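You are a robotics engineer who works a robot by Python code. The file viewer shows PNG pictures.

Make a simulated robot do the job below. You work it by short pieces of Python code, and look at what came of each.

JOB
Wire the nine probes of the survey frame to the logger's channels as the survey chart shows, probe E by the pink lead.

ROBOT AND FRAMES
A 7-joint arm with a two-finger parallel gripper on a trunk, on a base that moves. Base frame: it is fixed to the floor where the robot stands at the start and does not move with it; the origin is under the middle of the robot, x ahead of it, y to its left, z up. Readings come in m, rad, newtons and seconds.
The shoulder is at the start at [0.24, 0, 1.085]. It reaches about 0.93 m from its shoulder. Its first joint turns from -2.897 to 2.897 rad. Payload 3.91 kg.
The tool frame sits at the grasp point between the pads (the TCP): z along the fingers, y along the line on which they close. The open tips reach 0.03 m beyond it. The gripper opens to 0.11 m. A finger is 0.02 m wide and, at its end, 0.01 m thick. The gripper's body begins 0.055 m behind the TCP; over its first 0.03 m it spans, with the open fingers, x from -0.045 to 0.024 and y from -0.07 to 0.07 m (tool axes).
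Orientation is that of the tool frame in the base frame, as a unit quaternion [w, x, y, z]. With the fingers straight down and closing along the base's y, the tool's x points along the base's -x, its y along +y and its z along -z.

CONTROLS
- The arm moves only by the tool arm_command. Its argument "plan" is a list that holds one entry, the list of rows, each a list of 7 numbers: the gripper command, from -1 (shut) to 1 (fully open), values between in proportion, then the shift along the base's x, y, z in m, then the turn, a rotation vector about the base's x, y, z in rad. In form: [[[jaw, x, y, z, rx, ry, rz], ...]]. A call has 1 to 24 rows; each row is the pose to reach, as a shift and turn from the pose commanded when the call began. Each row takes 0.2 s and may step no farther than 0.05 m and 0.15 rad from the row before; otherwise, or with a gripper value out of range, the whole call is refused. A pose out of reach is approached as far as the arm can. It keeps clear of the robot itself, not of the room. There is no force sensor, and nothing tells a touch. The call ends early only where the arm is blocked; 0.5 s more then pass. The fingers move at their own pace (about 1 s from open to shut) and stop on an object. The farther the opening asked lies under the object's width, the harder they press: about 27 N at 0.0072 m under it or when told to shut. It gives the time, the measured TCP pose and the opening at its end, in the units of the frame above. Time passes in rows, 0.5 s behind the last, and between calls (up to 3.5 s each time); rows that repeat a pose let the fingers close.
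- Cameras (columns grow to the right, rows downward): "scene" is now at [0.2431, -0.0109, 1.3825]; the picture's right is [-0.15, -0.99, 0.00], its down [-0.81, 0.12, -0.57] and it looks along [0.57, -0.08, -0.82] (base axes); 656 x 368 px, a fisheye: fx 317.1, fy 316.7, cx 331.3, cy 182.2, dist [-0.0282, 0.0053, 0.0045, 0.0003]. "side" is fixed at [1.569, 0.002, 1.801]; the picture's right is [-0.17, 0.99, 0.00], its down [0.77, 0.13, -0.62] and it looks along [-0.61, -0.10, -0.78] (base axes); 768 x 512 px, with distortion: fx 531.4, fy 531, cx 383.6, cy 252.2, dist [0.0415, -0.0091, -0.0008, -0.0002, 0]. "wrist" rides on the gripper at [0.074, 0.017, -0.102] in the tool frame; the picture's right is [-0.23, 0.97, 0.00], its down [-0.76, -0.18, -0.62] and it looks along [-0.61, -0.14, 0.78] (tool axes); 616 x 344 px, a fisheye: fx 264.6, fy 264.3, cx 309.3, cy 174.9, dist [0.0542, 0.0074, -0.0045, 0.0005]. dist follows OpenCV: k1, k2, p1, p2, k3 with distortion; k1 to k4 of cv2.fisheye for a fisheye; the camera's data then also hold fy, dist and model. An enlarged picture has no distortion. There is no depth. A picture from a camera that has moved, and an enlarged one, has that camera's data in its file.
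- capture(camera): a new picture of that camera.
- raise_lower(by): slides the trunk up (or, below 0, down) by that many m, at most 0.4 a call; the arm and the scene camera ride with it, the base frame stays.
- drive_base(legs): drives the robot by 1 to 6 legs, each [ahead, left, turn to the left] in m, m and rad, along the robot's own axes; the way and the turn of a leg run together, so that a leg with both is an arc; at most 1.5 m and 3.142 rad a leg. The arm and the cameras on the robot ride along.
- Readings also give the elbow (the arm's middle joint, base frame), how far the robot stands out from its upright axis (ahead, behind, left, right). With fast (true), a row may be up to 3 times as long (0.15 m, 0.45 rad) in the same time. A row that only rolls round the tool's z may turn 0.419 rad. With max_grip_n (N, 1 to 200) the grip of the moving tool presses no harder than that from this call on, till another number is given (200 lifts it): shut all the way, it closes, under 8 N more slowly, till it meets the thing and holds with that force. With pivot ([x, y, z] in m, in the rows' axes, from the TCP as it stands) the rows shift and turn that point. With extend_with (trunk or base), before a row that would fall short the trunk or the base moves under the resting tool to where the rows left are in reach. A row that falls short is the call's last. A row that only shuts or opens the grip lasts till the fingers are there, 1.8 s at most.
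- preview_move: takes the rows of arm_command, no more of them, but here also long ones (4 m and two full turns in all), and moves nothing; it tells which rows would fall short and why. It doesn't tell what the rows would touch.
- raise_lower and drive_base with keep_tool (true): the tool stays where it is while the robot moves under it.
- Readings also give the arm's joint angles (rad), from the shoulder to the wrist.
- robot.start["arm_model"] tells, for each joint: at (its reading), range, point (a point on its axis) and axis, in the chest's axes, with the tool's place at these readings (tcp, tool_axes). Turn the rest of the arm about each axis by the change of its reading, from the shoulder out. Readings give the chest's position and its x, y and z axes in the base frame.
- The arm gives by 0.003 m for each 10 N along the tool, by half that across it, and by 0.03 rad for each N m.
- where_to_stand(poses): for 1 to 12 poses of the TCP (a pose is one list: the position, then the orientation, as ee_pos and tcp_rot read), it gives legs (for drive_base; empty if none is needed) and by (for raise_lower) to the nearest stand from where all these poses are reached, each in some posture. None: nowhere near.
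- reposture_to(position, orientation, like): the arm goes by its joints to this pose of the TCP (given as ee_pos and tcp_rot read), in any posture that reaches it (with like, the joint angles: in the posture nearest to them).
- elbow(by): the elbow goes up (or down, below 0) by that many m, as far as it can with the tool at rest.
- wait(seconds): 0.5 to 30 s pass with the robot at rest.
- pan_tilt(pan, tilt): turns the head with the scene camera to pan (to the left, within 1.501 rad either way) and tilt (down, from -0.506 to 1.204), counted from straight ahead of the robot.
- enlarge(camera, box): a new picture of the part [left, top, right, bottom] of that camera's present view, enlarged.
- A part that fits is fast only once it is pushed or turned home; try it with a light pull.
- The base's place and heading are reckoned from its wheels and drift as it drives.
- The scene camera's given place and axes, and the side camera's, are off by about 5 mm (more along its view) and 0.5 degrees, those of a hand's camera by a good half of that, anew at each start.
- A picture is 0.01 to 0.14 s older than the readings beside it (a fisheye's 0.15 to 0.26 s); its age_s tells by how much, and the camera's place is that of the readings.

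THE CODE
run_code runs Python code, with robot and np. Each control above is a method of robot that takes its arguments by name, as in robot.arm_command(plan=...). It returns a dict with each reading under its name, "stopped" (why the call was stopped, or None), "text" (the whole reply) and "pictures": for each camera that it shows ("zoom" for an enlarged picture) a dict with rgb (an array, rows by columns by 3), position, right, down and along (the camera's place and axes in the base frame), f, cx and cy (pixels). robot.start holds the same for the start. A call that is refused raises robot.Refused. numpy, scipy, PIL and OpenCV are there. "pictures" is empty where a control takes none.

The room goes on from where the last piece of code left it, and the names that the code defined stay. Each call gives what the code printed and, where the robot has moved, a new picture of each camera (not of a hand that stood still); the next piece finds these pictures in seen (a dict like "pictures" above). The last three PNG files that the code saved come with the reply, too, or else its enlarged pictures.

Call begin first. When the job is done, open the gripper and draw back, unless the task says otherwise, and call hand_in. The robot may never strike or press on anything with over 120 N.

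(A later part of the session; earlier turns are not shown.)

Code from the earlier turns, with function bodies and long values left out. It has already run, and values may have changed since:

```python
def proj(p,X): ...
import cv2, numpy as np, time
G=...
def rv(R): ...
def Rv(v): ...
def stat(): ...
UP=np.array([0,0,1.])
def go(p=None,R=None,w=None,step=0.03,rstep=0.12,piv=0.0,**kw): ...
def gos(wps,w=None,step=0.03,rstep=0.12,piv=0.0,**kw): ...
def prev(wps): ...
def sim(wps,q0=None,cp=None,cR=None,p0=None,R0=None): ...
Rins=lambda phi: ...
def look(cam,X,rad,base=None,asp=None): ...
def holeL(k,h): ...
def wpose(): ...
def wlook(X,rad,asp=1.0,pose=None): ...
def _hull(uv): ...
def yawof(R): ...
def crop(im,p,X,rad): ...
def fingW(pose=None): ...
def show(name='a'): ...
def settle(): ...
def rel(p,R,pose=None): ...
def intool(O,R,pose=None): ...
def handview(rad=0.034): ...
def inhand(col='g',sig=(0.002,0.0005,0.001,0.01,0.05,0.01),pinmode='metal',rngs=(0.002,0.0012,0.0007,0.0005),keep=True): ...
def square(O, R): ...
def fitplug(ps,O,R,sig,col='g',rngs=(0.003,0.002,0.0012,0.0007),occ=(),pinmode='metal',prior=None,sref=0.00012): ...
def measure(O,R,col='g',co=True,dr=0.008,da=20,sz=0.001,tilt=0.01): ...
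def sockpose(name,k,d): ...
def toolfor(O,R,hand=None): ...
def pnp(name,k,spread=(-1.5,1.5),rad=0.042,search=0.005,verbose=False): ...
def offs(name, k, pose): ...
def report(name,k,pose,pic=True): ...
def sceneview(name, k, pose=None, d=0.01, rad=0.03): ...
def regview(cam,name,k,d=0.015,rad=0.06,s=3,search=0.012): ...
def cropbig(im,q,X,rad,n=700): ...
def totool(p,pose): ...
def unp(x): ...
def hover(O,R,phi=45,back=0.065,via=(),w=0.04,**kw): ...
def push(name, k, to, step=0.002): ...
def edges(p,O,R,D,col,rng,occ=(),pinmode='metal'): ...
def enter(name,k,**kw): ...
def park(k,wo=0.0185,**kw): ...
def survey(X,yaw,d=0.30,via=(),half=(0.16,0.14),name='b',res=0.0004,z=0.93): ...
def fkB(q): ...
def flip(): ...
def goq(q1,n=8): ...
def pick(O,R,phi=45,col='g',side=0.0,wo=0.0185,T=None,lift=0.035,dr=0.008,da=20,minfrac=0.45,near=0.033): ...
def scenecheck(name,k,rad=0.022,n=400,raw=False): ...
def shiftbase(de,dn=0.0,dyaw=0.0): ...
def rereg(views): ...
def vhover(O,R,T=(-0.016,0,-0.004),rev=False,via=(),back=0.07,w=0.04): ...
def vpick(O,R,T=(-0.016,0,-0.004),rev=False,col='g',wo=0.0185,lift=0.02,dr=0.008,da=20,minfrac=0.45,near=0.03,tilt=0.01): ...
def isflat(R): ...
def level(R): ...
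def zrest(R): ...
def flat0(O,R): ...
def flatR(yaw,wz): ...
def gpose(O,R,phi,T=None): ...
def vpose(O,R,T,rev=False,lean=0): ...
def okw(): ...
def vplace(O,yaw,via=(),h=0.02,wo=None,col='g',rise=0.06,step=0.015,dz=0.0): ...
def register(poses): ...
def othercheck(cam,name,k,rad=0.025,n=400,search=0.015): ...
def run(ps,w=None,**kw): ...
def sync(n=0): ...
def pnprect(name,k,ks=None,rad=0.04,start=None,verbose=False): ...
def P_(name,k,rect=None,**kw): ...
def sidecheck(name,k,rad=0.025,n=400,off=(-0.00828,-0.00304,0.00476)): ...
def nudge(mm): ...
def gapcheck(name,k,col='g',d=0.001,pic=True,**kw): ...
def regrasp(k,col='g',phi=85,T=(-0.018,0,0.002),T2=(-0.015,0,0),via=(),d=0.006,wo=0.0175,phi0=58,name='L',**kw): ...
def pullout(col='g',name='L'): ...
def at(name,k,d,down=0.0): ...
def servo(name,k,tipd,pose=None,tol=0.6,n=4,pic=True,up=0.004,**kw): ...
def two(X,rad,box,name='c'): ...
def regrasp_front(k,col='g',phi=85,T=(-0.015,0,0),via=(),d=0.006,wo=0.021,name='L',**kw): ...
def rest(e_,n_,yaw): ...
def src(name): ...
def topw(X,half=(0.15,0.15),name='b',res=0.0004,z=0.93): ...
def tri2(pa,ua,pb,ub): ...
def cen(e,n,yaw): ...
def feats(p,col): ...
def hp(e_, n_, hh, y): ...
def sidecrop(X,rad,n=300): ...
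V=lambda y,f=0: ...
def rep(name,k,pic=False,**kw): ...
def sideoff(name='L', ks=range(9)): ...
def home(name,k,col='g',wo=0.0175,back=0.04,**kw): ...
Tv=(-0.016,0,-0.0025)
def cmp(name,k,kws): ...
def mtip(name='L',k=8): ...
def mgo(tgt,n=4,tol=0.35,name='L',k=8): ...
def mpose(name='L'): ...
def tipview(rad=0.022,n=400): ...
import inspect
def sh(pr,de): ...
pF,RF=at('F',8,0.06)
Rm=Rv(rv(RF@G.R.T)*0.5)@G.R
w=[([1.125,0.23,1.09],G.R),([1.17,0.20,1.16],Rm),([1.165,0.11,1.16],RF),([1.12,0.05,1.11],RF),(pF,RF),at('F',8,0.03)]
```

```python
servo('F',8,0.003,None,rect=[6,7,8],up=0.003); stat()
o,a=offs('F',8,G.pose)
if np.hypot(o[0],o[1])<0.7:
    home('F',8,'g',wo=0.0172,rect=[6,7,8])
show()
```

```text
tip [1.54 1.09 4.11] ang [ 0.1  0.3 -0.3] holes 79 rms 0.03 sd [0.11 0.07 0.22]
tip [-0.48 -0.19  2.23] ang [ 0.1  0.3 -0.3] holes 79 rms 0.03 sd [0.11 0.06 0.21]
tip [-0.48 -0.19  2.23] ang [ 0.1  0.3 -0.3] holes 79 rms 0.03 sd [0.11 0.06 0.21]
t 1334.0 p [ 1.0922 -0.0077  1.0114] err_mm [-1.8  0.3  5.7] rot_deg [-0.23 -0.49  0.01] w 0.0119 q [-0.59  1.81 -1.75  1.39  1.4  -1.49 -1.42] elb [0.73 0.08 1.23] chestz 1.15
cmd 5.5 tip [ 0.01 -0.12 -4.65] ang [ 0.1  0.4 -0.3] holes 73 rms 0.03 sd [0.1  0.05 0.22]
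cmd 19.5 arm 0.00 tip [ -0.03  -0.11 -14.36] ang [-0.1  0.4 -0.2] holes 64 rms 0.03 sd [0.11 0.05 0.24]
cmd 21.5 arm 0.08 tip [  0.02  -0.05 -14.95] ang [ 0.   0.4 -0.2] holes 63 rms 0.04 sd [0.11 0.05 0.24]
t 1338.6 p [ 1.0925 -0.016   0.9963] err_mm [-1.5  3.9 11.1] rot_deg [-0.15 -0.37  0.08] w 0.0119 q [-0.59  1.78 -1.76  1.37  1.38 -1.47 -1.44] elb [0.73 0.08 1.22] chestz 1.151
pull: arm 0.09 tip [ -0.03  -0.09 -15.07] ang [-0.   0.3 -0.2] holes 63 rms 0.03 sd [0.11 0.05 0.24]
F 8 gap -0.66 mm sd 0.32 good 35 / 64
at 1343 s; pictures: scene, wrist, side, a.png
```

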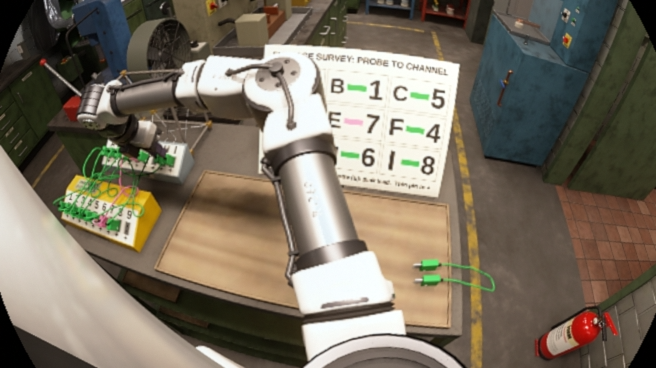

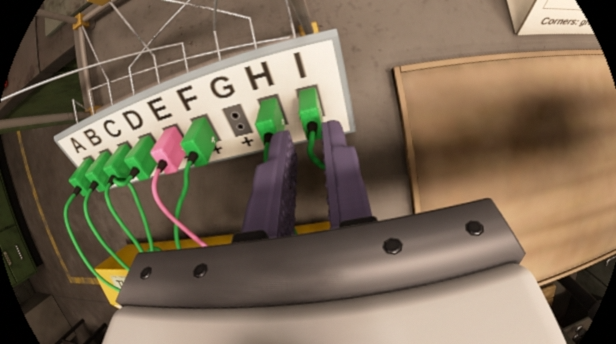

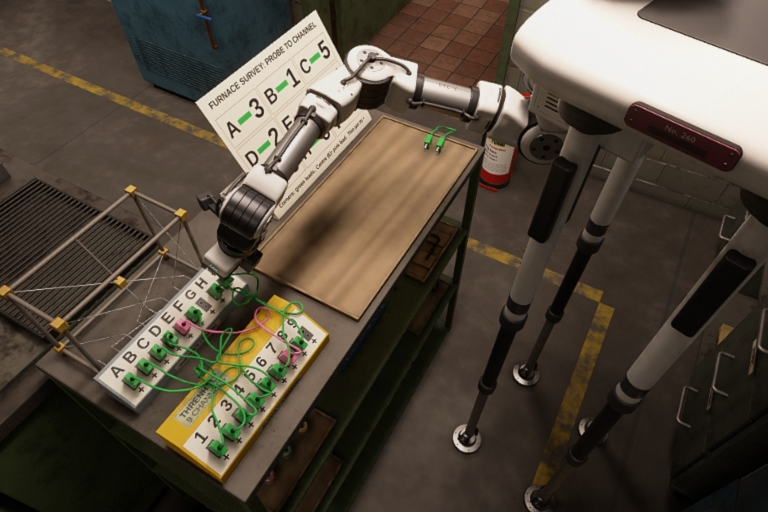

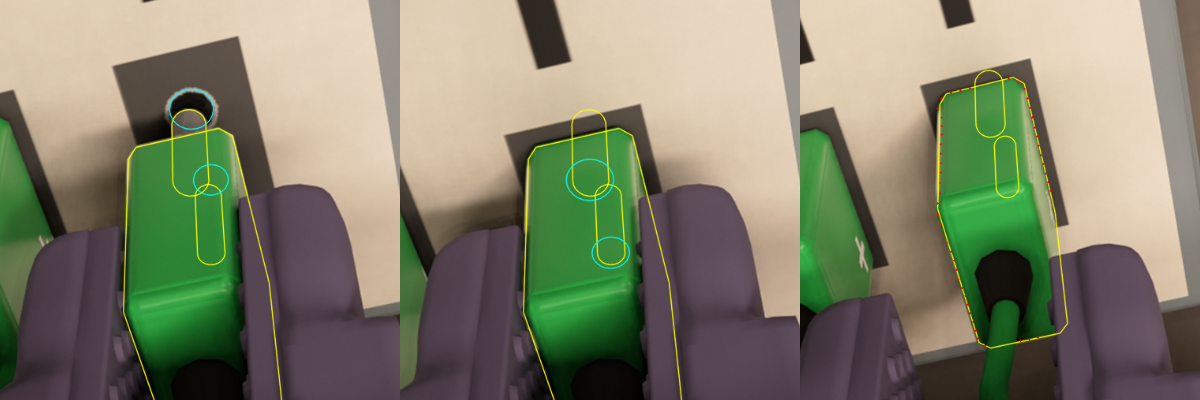

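```python
go(G.p-G.R[:,2]*0.03,step=0.012); go(G.p-G.R[:,2]*0.04+[0,0,0.03],w=0.03,step=0.015); settle(); stat()
sidecrop([1.14,0.08,1.0],0.2,500); show()
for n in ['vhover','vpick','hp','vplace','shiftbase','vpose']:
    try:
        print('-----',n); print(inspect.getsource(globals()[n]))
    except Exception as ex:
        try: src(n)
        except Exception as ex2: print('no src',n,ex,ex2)
print(Tv)
```

```text
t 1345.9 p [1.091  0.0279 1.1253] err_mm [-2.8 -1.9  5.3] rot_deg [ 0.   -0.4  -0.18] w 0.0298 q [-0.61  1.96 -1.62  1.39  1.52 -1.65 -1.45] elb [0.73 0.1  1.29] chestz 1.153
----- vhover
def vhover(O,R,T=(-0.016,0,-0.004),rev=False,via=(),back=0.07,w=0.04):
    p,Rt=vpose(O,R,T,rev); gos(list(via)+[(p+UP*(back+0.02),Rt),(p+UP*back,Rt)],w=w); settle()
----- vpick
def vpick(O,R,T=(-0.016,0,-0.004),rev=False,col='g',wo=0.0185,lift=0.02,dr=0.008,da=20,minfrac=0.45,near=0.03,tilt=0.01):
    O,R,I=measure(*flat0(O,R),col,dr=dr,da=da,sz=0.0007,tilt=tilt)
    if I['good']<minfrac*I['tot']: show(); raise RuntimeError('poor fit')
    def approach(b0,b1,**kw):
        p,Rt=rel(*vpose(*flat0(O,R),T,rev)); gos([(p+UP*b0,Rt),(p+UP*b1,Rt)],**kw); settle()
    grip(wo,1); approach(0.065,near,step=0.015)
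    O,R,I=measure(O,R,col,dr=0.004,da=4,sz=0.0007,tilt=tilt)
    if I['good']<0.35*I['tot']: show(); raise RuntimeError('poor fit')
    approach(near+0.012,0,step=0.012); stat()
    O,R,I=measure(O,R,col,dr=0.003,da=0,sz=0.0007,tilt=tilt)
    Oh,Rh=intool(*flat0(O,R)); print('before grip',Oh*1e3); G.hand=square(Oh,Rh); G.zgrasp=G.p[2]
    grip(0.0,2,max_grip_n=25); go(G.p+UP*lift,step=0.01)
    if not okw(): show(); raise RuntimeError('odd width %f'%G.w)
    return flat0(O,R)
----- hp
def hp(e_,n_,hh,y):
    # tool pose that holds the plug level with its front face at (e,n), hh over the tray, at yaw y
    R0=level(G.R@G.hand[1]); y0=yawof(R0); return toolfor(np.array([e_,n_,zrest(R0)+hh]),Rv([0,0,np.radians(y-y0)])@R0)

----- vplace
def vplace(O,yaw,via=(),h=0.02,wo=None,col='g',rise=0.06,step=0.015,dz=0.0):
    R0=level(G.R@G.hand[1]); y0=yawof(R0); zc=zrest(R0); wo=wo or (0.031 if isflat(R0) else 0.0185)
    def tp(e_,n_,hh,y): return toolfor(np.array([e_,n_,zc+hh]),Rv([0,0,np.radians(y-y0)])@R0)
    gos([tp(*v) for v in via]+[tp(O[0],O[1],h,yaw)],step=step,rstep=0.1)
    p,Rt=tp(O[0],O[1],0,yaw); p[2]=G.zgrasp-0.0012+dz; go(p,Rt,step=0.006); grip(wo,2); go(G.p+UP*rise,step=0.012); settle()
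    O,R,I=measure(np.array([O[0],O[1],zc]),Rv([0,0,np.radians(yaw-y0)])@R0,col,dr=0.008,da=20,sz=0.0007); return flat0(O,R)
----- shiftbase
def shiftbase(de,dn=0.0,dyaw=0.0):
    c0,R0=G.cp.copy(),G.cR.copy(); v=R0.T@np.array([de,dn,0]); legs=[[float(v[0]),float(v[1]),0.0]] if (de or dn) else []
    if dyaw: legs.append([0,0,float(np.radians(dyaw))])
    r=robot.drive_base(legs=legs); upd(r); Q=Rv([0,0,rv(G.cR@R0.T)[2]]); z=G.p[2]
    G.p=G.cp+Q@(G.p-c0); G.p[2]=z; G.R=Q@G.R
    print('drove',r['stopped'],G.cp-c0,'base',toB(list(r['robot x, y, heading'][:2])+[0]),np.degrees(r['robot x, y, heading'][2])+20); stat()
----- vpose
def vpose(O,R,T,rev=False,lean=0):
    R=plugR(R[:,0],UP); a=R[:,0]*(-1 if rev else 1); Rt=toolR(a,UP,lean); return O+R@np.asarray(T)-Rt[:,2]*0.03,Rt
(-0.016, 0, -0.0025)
at 1346 s; pictures: scene, wrist, side, a.png
```

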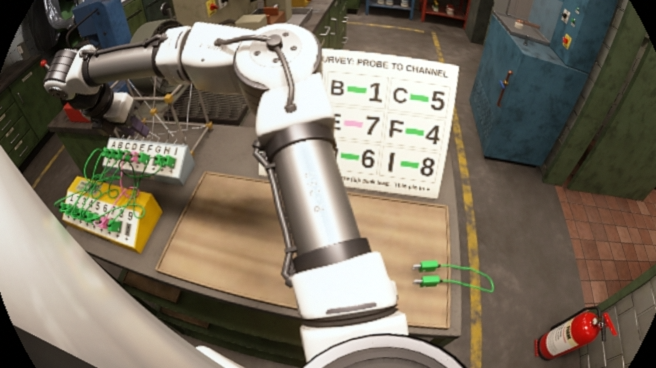

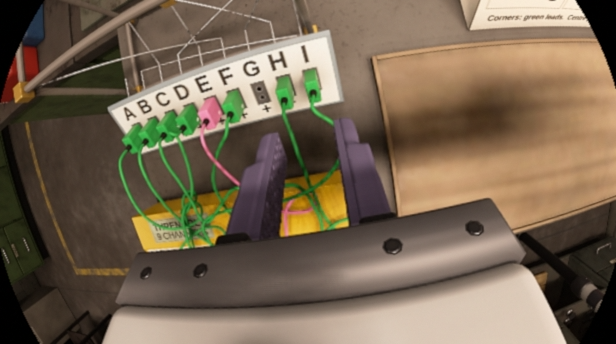

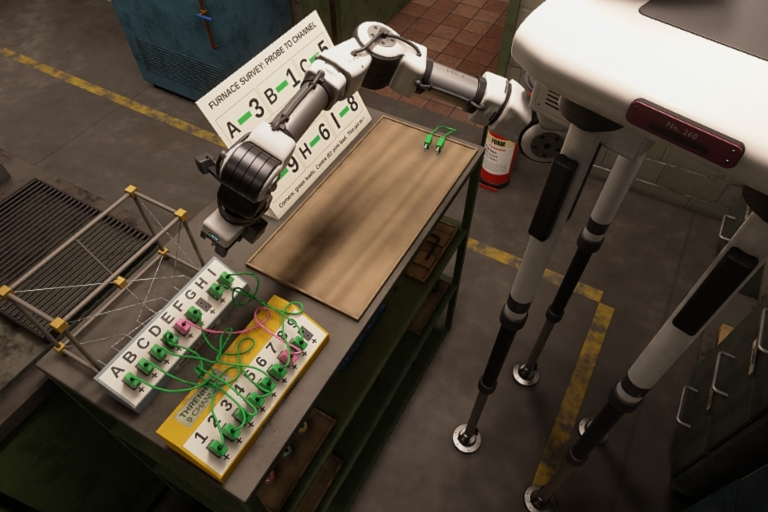

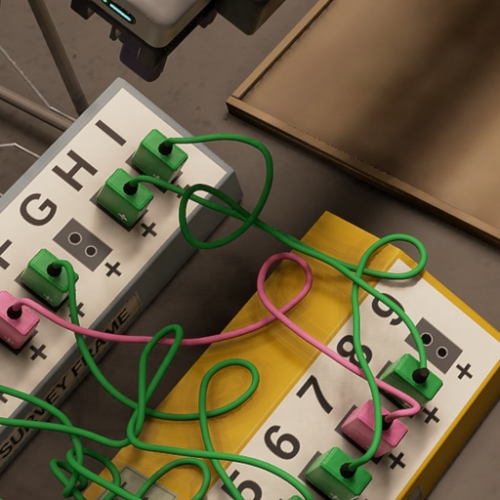

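```python
w=[([1.03,0.12,1.17],V(270,12)),([0.86,0.16,1.16],V(240,0))]
print(prev(w)); sim(w)
if prev(w).startswith('every'):
    gos(w,w=0.04); settle(); stat()
    shiftbase(0.22)
    O,R=cen(0.482,0.144,5); p,Rt=vpose(O,R,Tv,True)
    w=[([0.85,0.15,1.12],V(215,0)),([0.65,0.15,1.08],V(195,0)),(p+UP*0.09,Rt),(p+UP*0.07,Rt),(p,Rt)]
    print(prev(w)); sim(w)
```

```text
every row is in reach
[1.03 0.12 1.17] q [-0.45  2.   -1.4   1.63  1.81 -1.76 -1.3 ] err 0.0 elb [0.68 0.09 1.31] wr [1.03 0.16 1.37]
[0.86 0.16 1.16] q [ 0.06  1.95 -1.16  2.1   2.11 -1.7  -0.73] err 0.0 elb [0.51 0.08 1.3 ] wr [0.86 0.16 1.36]
t 1349.0 p [0.8573 0.1605 1.1653] err_mm [-2.7  0.5  5.3] rot_deg [-0.34 -0.13 -0.23] w 0.0399 q [ 0.07  1.98 -1.15  2.09  2.13 -1.69 -0.74] elb [0.51 0.09 1.31] chestz 1.152
drove None [ 0.2186  0.0011 -0.0001] base [0.875  0.6333 0.    ] -105.24857401559795
t 1351.3 p [1.0795 0.1635 1.1645] err_mm [-0.7  1.2  4.5] rot_deg [-0.6  -0.36 -0.14] w 0.0399 q [ 0.07  1.98 -1.15  2.09  2.13 -1.69 -0.74] elb [0.73 0.08 1.31] chestz 1.151
every row is in reach
[0.85 0.15 1.12] q [ 0.83  1.74 -1.    2.45  2.13 -1.78 -0.72] err 0.0 elb [0.51 0.22 1.23] wr [0.85 0.15 1.32]
[0.65 0.15 1.08] q [ 1.42  1.51 -1.09  2.4   1.9  -1.93 -1.07] err 0.0 elb [0.45 0.41 1.15] wr [0.65 0.15 1.28]
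[0.482 0.144 1.044] q [ 1.61  1.43 -1.21  2.07  1.62 -1.95 -1.48] err 0.0 elb [0.46 0.48 1.11] wr [0.48 0.14 1.25]
[0.482 0.144 1.024] q [ 1.62  1.39 -1.25  2.09  1.57 -1.94 -1.48] err 0.0 elb [0.46 0.48 1.1 ] wr [0.48 0.14 1.23]
[0.482 0.144 0.954] q [ 1.65  1.26 -1.37  2.11  1.4  -1.9  -1.53] err 0.0 elb [0.47 0.49 1.05] wr [0.48 0.14 1.16]
at 1351 s; pictures: scene, wrist, side
```

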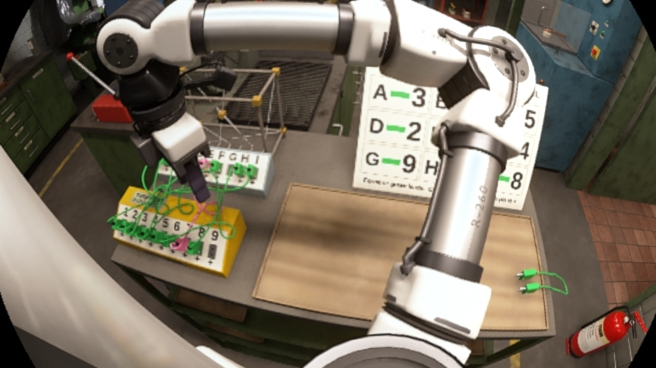

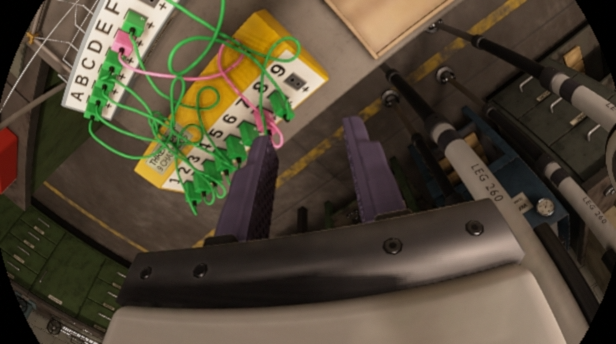

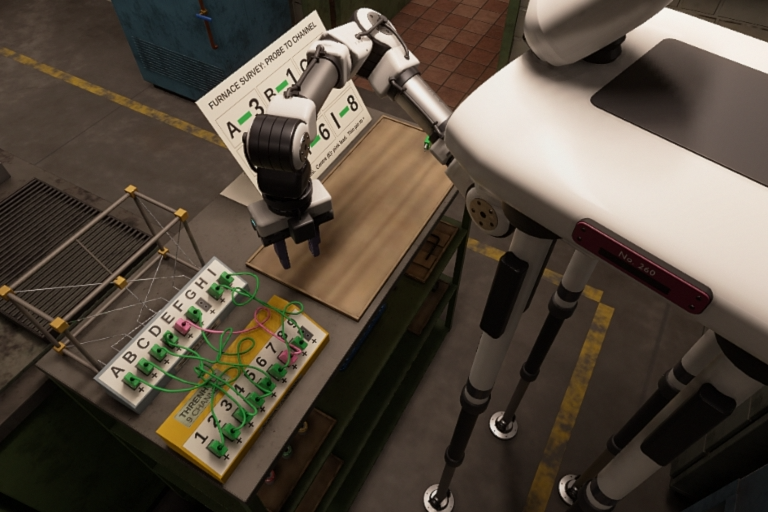

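```python
vhover(O,R,Tv,True,via=w[:2]); stat()
O,R,I=measure(O,R,'g',dr=0.012,da=15,sz=0.0007)
O2,R2,I2=measure(*cen(0.485,0.112,5),'g',dr=0.012,da=15,sz=0.0007)
show(); topw((0.48,0.12),half=(0.15,0.10))
```

```text
t 1357.2 p [0.4775 0.1473 1.0293] err_mm [-4.   3.3  5.5] rot_deg [-0.41  0.26 -0.17] w 0.0399 q [ 1.68  1.61 -1.38  2.08  1.69 -1.72 -1.51] elb [0.46 0.51 1.17] chestz 1.155
plug [0.4999 0.1443 0.9248] yaw 8.8 coarse 0.67 good 69 / 78 tilt [ 0.7 -0.2]
plug [0.5035 0.1131 0.9248] yaw 9.8 coarse 0.74 good 71 / 74 tilt [0.1 0.2]
at 1357 s; pictures: scene, wrist, side, a.png, b.png
```

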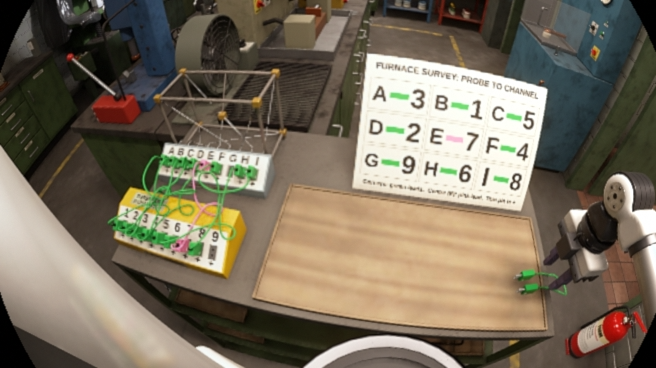

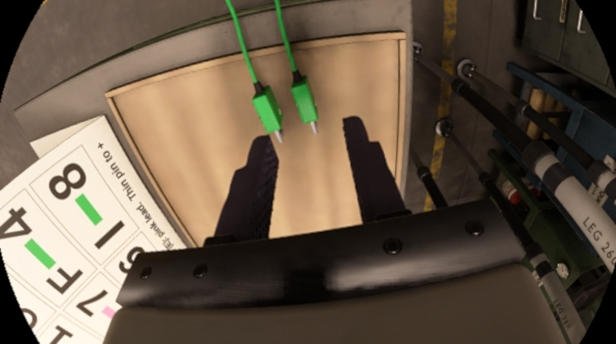

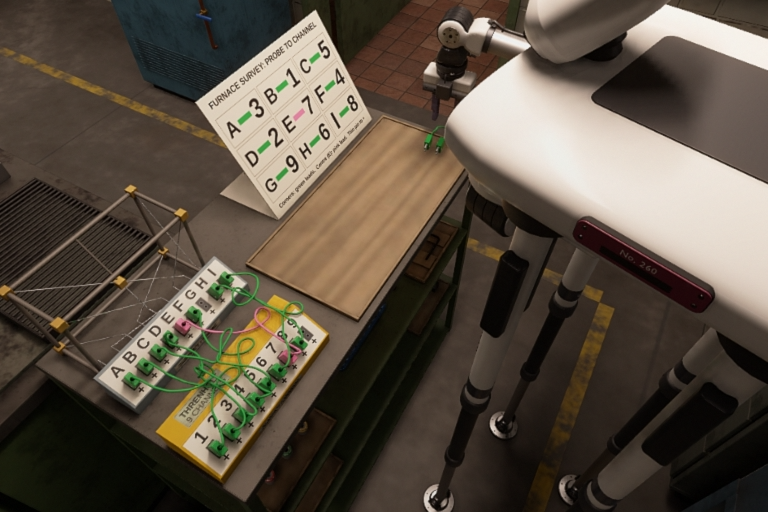

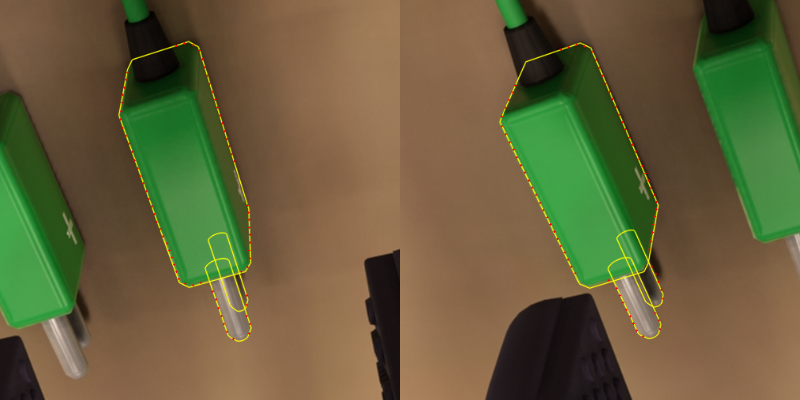

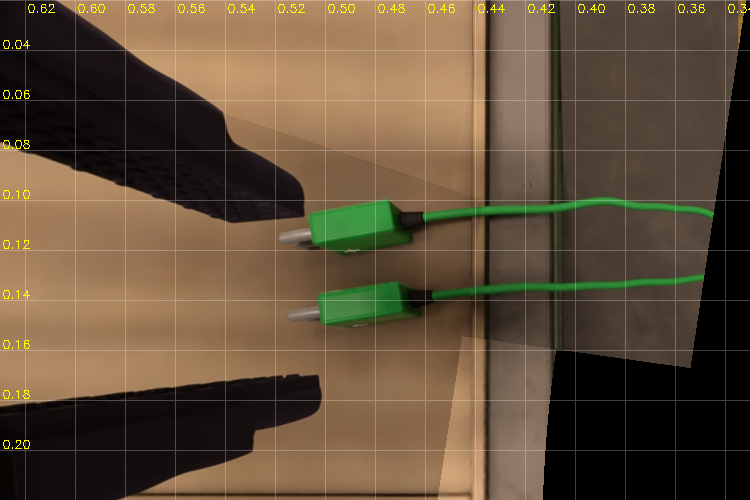

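```python
O,R=vpick(O,R,T=Tv,rev=True,lift=0.012,dr=0.004,da=5); G.ims=G.ims[-1:]
w=[hp(0.58,0.150,0.012,5),hp(0.70,0.145,0.012,0)]
print(prev(w))
gos(w,step=0.01); settle(); stat()
G.ims.append(cv2.resize(look('scene',[0.56,0.12,0.92],0.2,asp=1)['rgb'],(400,400))); show()
```

```text
plug [0.4999 0.1443 0.9248] yaw 8.8 coarse 0.70 good 67 / 78 tilt [ 0.7 -0.2]
plug [0.4976 0.1453 0.9244] yaw 9.2 coarse 0.67 good 41 / 58 tilt [ 0.  -0.2]
t 1362.1 p [0.4819 0.1428 0.9579] err_mm [-1.5  0.6  6.9] rot_deg [-0.74  0.43 -0.05] w 0.0189 q [ 1.69  1.51 -1.52  2.11  1.54 -1.64 -1.58] elb [0.46 0.5  1.14] chestz 1.157
plug [0.499  0.1451 0.9241] yaw 9.1 coarse 0.62 good 34 / 59 tilt [-0.4 -0.2]
before grip [-16.5423  -0.0715  28.1527]
every row is in reach
t 1369.0 p [0.6822 0.1489 0.9743] err_mm [-1.3  3.9  7.9] rot_deg [-0.47 -0.01 -0.04] w 0.0115 q [ 1.46  1.53 -1.49  2.53  1.61 -1.65 -0.77] elb [0.45 0.42 1.15] chestz 1.16
at 1369 s; pictures: scene, wrist, side, a.png
```

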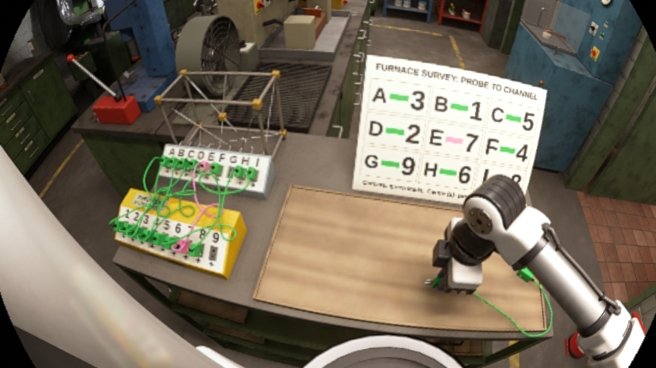

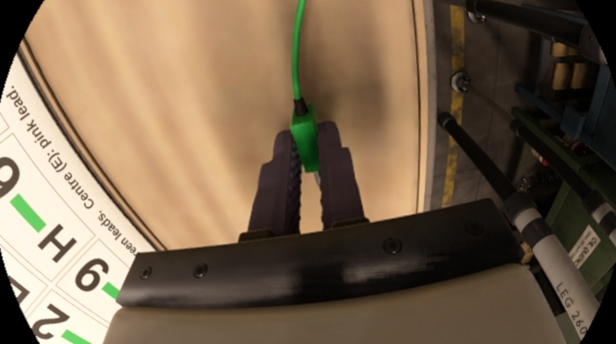

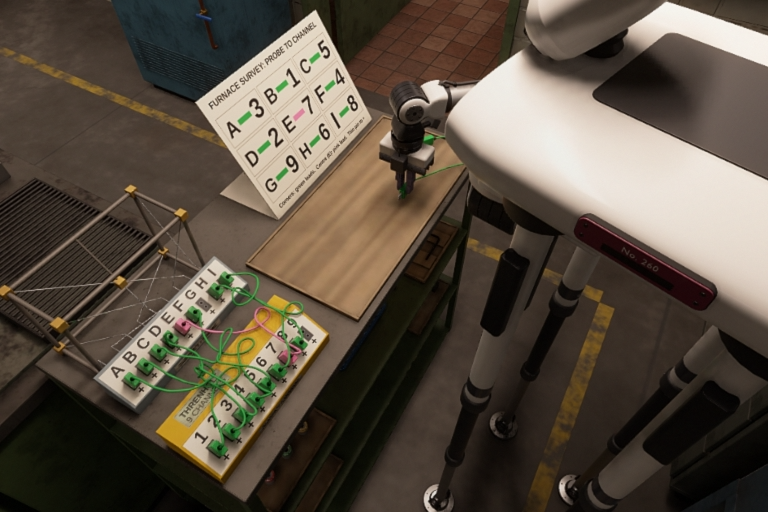

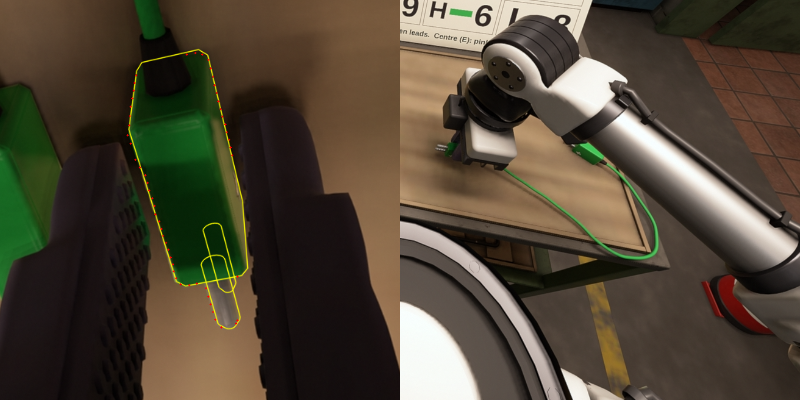

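```python
w=[hp(0.76,0.125,0.012,-8),hp(0.84,0.10,0.012,-18)]
print(prev(w))
gos(w,step=0.008); settle(); stat()
G.ims.append(cv2.resize(look('scene',[0.58,0.12,0.92],0.2,asp=1)['rgb'],(400,400))); sidecrop([0.6,0.12,0.92],0.2,400); show()
```

```text
every row is in reach
t 1373.8 p [0.8231 0.1062 0.9733] err_mm [-1.2  1.1  6.9] rot_deg [-0.13  0.07  0.19] w 0.0115 q [ 0.93  1.58 -1.5   2.49  1.63 -1.61  0.04] elb [0.49 0.24 1.17] chestz 1.158
at 1374 s; pictures: scene, wrist, side, a.png
```

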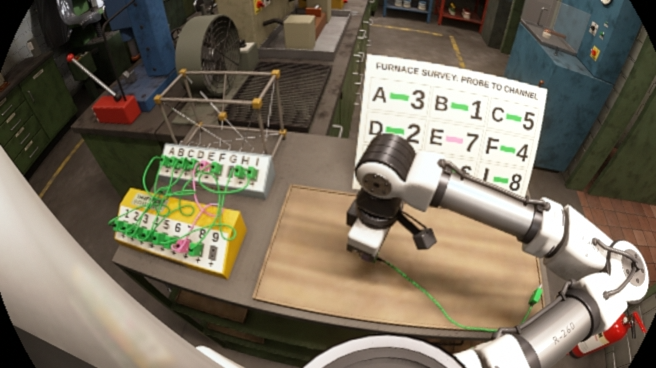

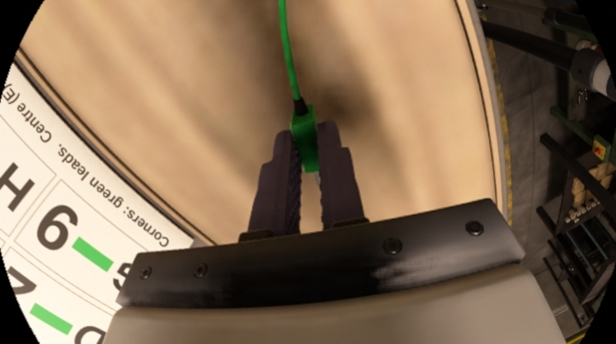

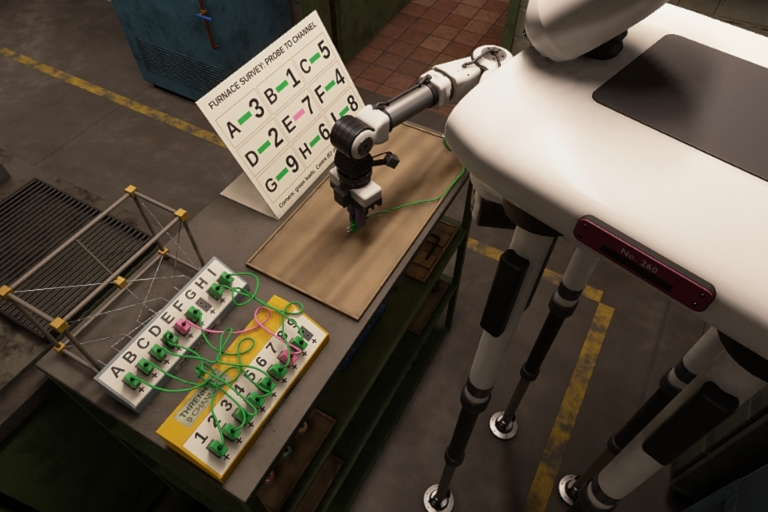

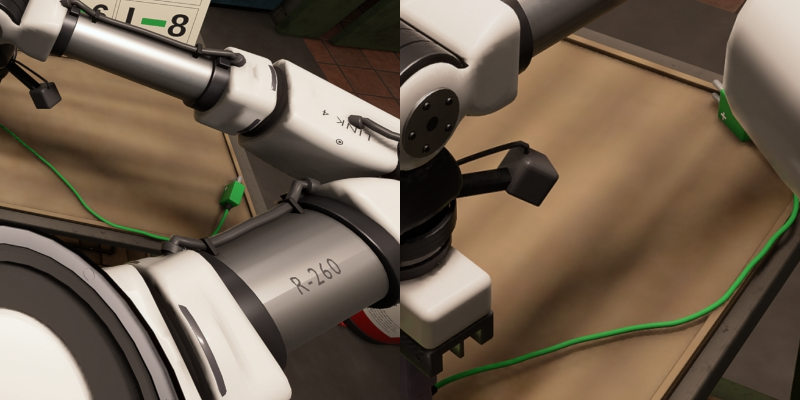

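```python
w=[hp(0.89,0.06,0.012,-25),hp(0.955,0.025,0.012,-28)]
print(prev(w)); sim(w)
gos(w,step=0.007); settle(); stat()
G.ims.append(cv2.resize(look('scene',[0.62,0.12,0.92],0.2,asp=1)['rgb'],(400,400))); sidecrop([0.7,0.12,0.92],0.25,400); show()
```

```text
every row is in reach
[0.875 0.067 0.966] q [ 0.71  1.58 -1.53  2.35  1.6  -1.59  0.24] err 0.0 elb [0.53 0.17 1.16] wr [0.88 0.07 1.17]
[0.94  0.033 0.966] q [ 0.49  1.58 -1.54  2.19  1.6  -1.59  0.35] err 0.0 elb [0.59 0.12 1.16] wr [0.94 0.03 1.17]
t 1378.8 p [0.9389 0.0328 0.9722] err_mm [-1.5  0.   5.8] rot_deg [-0.21  0.55 -0.01] w 0.0115 q [ 0.49  1.61 -1.53  2.19  1.62 -1.59  0.35] elb [0.59 0.12 1.17] chestz 1.158
at 1379 s; pictures: scene, wrist, side, a.png
```

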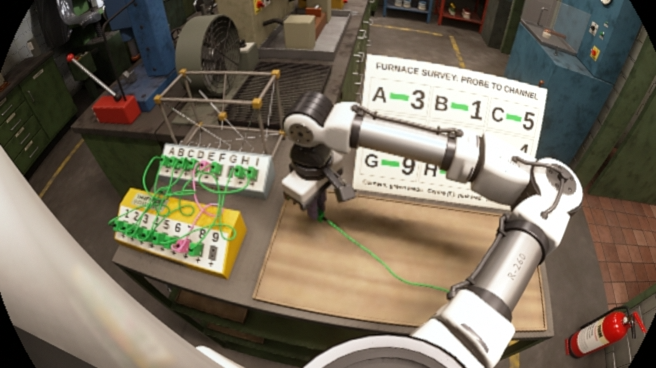

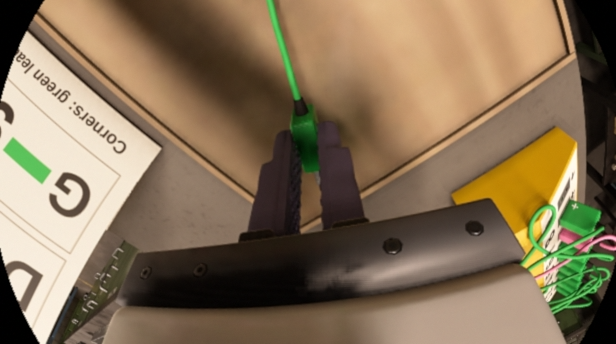

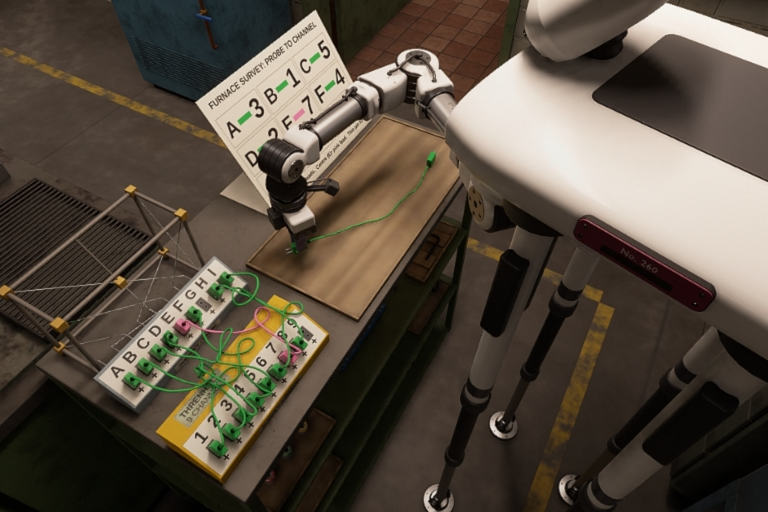

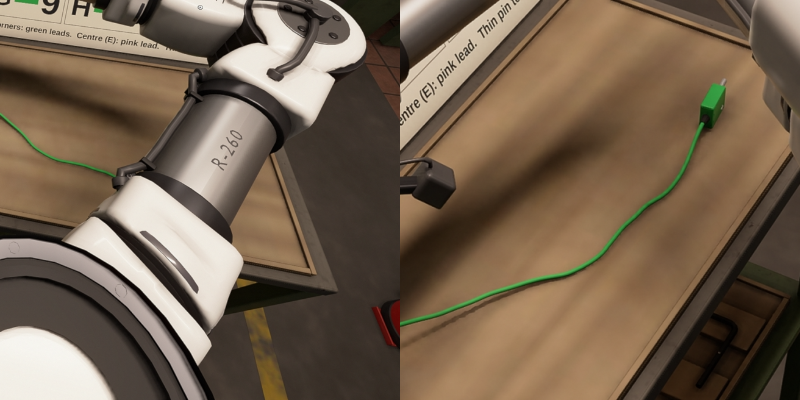

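```python
O,R=vplace((0.955,0.025),-31,h=0.012); G.Fa=(O,R); stat(); show()
w=[([0.95,0.10,1.12],G.R),([1.03,0.15,1.16],V(215,0)),([1.06,0.16,1.16],V(270,0))]
print(prev(w)); sim(w)
```

```text
plug [0.9537 0.0242 0.9252] yaw -31.0 coarse 0.72 good 63 / 76 tilt [ 0.5 -0.2]
t 1383.0 p [0.9381 0.0358 1.0136] err_mm [-2.7  2.3  3.8] rot_deg [-0.07  0.66 -0.08] w 0.0189 q [ 0.48  1.66 -1.43  2.18  1.72 -1.65  0.41] elb [0.59 0.12 1.19] chestz 1.153
every row is in reach
[0.95 0.1  1.12] q [ 0.48  1.8  -1.15  2.24  2.01 -1.75  0.56] err 0.0 elb [0.6  0.13 1.25] wr [0.95 0.1  1.33]
[1.03 0.15 1.16] q [ 0.14  1.77 -1.04  2.17  2.06 -1.87 -0.28] err 0.0 elb [0.7  0.07 1.24] wr [1.03 0.15 1.36]
[1.06 0.16 1.16] q [-0.01  1.7  -1.02  2.14  2.   -1.95 -1.14] err 0.0 elb [0.75 0.05 1.22] wr [1.06 0.16 1.36]
at 1383 s; pictures: scene, wrist, side, a.png
```

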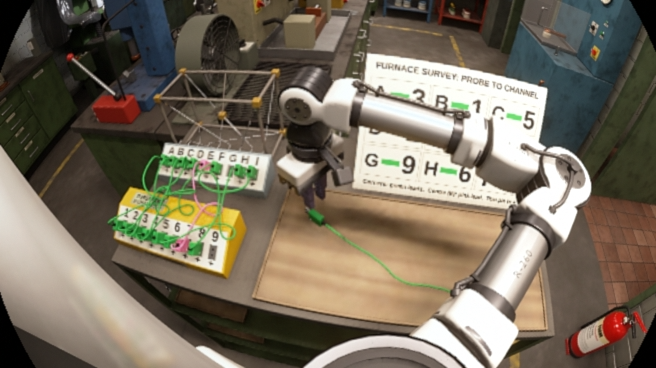

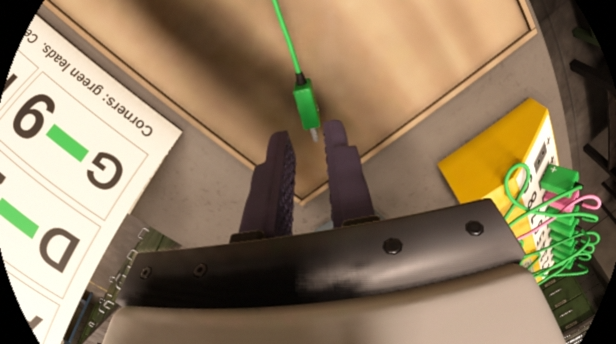

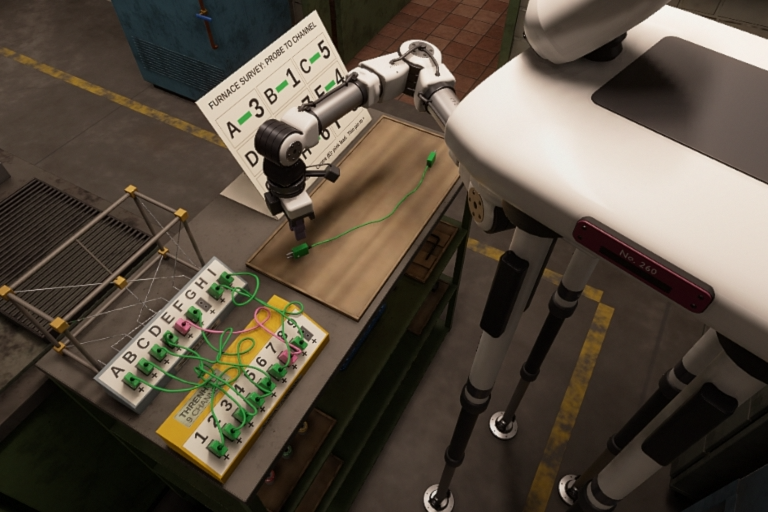

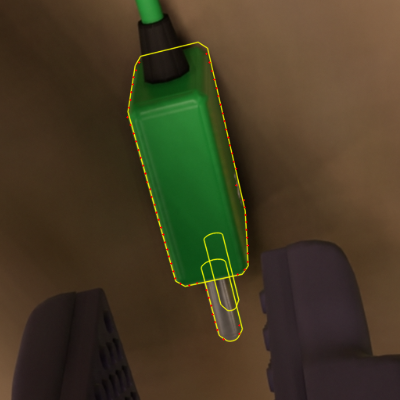

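```python
gos(w,w=0.04); settle(); shiftbase(-0.22)
pl=[([1.12,0.17,1.15],Rins(65)),([1.12,0.06,1.12],Rins(90))]
print(prev(pl))
go(*pl[0]); settle(); stat()
cmp('L',8,[dict(rect=[7,8]),dict(rect=[8]),dict(spread=(0,))])
G.pose=wpose()
p=wlook(sockpose('L',8,0)[0],0.05); im=p['rgb'].copy(); Op,Rp=G.pan['L']; th=np.linspace(0,2*np.pi,25)
for h,r in((0,.0029),(1,.0024)):
    c=Op+(holeL(8,h)+np.stack([r*np.cos(th),r*np.sin(th),0*th],1))@Rp.T; cv2.polylines(im,[np.round(proj(p,c)*16).astype(np.int32)],True,(0,255,255),1,cv2.LINE_AA,4)
G.ims.append(cv2.resize(im,(500,500))); show()
```

```text
drove None [-0.2284  0.0023  0.0005] base [0.651  0.6361 0.    ] -105.64964447218954
t 1391.1 p [0.8327 0.1639 1.1648] err_mm [1.4 1.8 4.8] rot_deg [-0.42 -0.4  -0.31] w 0.0398 q [ 0.08  1.85 -1.08  2.14  2.07 -1.8  -1.21] elb [0.5  0.07 1.27] chestz 1.156
every row is in reach
t 1394.0 p [1.1203 0.1707 1.1575] err_mm [0.3 0.7 7.5] rot_deg [-0.29 -0.37 -0.38] w 0.0398 q [-0.76  1.94 -1.48  1.31  1.82 -1.76 -1.3 ] elb [0.77 0.12 1.29] chestz 1.156
{'rect': [7, 8]} tip [-1.11  1.36  6.91] n 57 sd [0.34 0.44 0.36]
{'rect': [8]} tip [-1.22  0.1   4.74] n 37 sd [0.34 0.47 0.66]
{'spread': (0,)} tip [-1.23  0.41  4.78] n 2 sd [0.73 0.52 1.84]
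at 1394 s; pictures: scene, wrist, side, a.png
```

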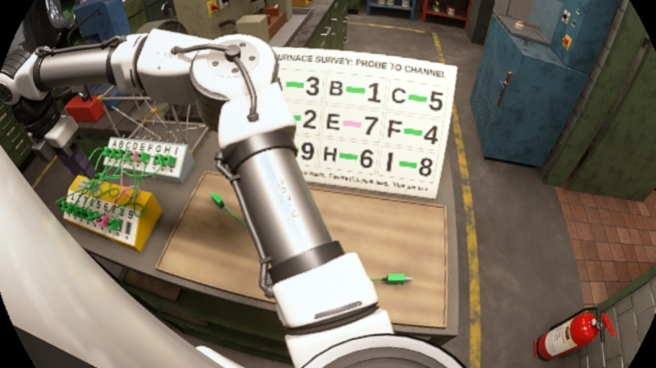

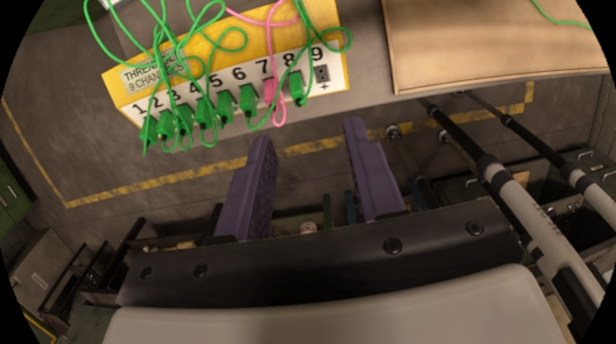

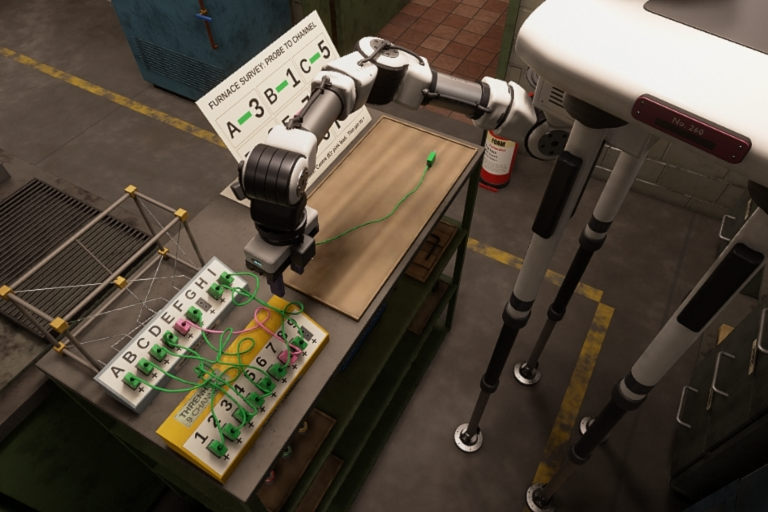

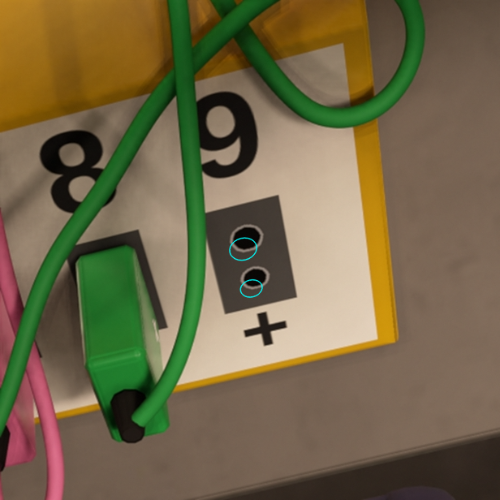

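```python
O,R=G.Fa
p,Rt=gpose(O,R,45); H=p-Rt[:,2]*0.065
w=[([1.0,0.12,1.14],V(295,20)),([0.92,0.08,1.08],V(320,38)),(H+[0,0,0.03],Rt),(H,Rt),(p,Rt)]
t=prev(w); print(t); sim(w)
if t.startswith('every'):
    hover(O,R,45,via=w[:2]); stat()
    O,R,I=measure(O,R,'g',dr=0.01,da=10,sz=0.0007); show()
```

```text
every row is in reach
[1.   0.12 1.14] q [-0.3   1.95 -1.37  1.88  1.64 -1.62 -1.63] err 0.0 elb [0.63 0.07 1.3 ] wr [0.97 0.18 1.33]
[0.92 0.08 1.08] q [ 0.14  1.77 -1.39  2.32  1.25 -1.25 -1.99] err 0.0 elb [0.47 0.07 1.23] wr [0.82 0.16 1.24]
[0.884 0.066 1.021] q [ 0.35  1.62 -1.55  2.42  1.   -1.02 -2.18] err 0.0 elb [0.4  0.09 1.17] wr [0.76 0.14 1.17]
[0.884 0.066 0.991] q [ 0.35  1.57 -1.64  2.42  0.89 -1.01 -2.17] err 0.0 elb [0.4  0.09 1.15] wr [0.76 0.14 1.14]
[0.924 0.042 0.945] q [ 0.23  1.49 -1.73  2.27  0.78 -0.98 -2.16] err 0.0 elb [0.44 0.07 1.12] wr [0.8  0.12 1.09]
t 1398.4 p [0.8855 0.0678 0.9992] err_mm [1.4 1.8 8.2] rot_deg [ 0.2  -0.65  0.26] w 0.0398 q [ 0.36  1.49 -1.58  2.43  0.92 -1.07 -2.23] elb [0.4  0.09 1.13] chestz 1.155
plug [0.9495 0.0255 0.9253] yaw -30.7 coarse 0.70 good 58 / 74 tilt [0.1 0.2]
at 1398 s; pictures: scene, wrist, side, a.png
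```

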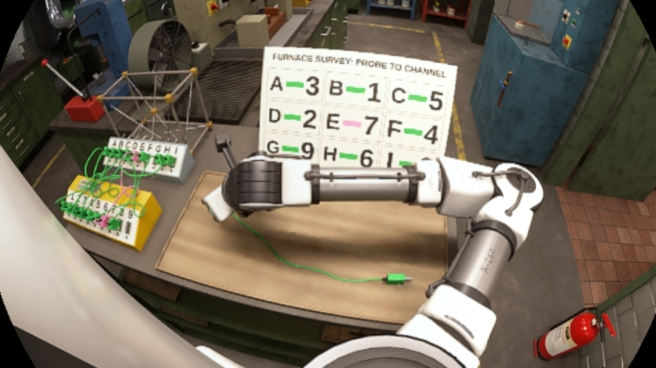

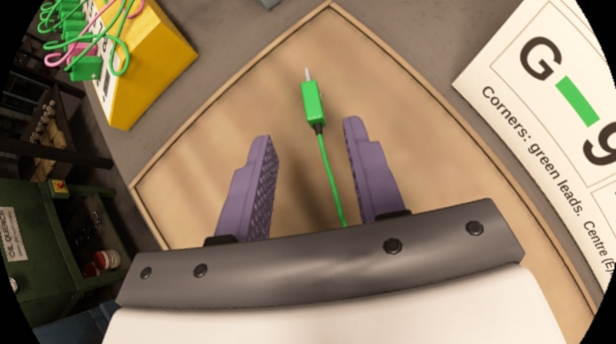

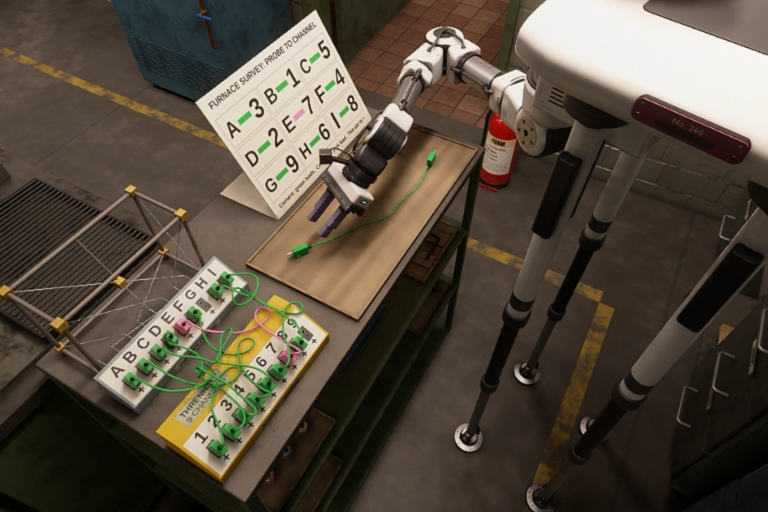

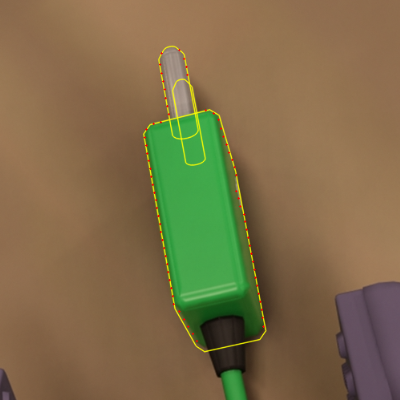

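```python
O,R=pick(O,R,45,'g',lift=0.02); G.ims=G.ims[-1:]
w=[hp(1.0,0.02,0.025,-33),hp(1.045,0.03,0.04,-38)]
t=prev(w); print(t); sim(w)
if t.startswith('every'):
    gos(w,step=0.008); settle(); stat(); sidecrop([0.8,0.12,0.92],0.25,400)
show()
```

```text
plug [0.9495 0.0255 0.9253] yaw -30.7 coarse 0.78 good 58 / 74 tilt [0.1 0.2]
plug [0.9507 0.0244 0.9238] yaw -30.6 coarse 0.79 good 62 / 65 tilt [-0.6 -0. ]
t 1403.1 p [0.9204 0.0417 0.9483] err_mm [0.8 0.4 6. ] rot_deg [ 0.19 -0.42 -0.1 ] w 0.0188 q [ 0.25  1.42 -1.69  2.28  0.79 -1.02 -2.24] elb [0.44 0.08 1.1 ] chestz 1.155
plug [0.9504 0.025  0.9234] yaw -30.6 coarse 0.67 good 48 / 50 tilt [-0.4 -0.2]
before grip [ 8.9761 -1.3149 39.9029]
in hand [ 9.0563  0.1144 40.0771] phi 44.2 d [ 0.18 -0.06 -0.26 -0.3  -0.68 -0.19] sd [0.23 0.1  0.54 0.24 0.63 0.19] good 30 / 30 w 0.0121
every row is in reach
[0.971 0.039 0.974] q [ 0.08  1.45 -1.61  2.18  0.84 -1.11 -2.17] err 0.0 elb [0.49 0.06 1.11] wr [0.85 0.12 1.12]
[1.018 0.051 0.989] q [-0.09  1.47 -1.57  2.11  0.81 -1.24 -2.02] err 0.0 elb [0.56 0.04 1.12] wr [0.9  0.14 1.14]
t 1409.2 p [1.0212 0.0529 0.994 ] err_mm [3.4 1.7 5.3] rot_deg [ 0.21 -0.33 -0.08] w 0.012 q [-0.1   1.48 -1.56  2.1   0.82 -1.23 -2.02] elb [0.56 0.04 1.12] chestz 1.155
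at 1409 s; pictures: scene, wrist, side, a.png
```

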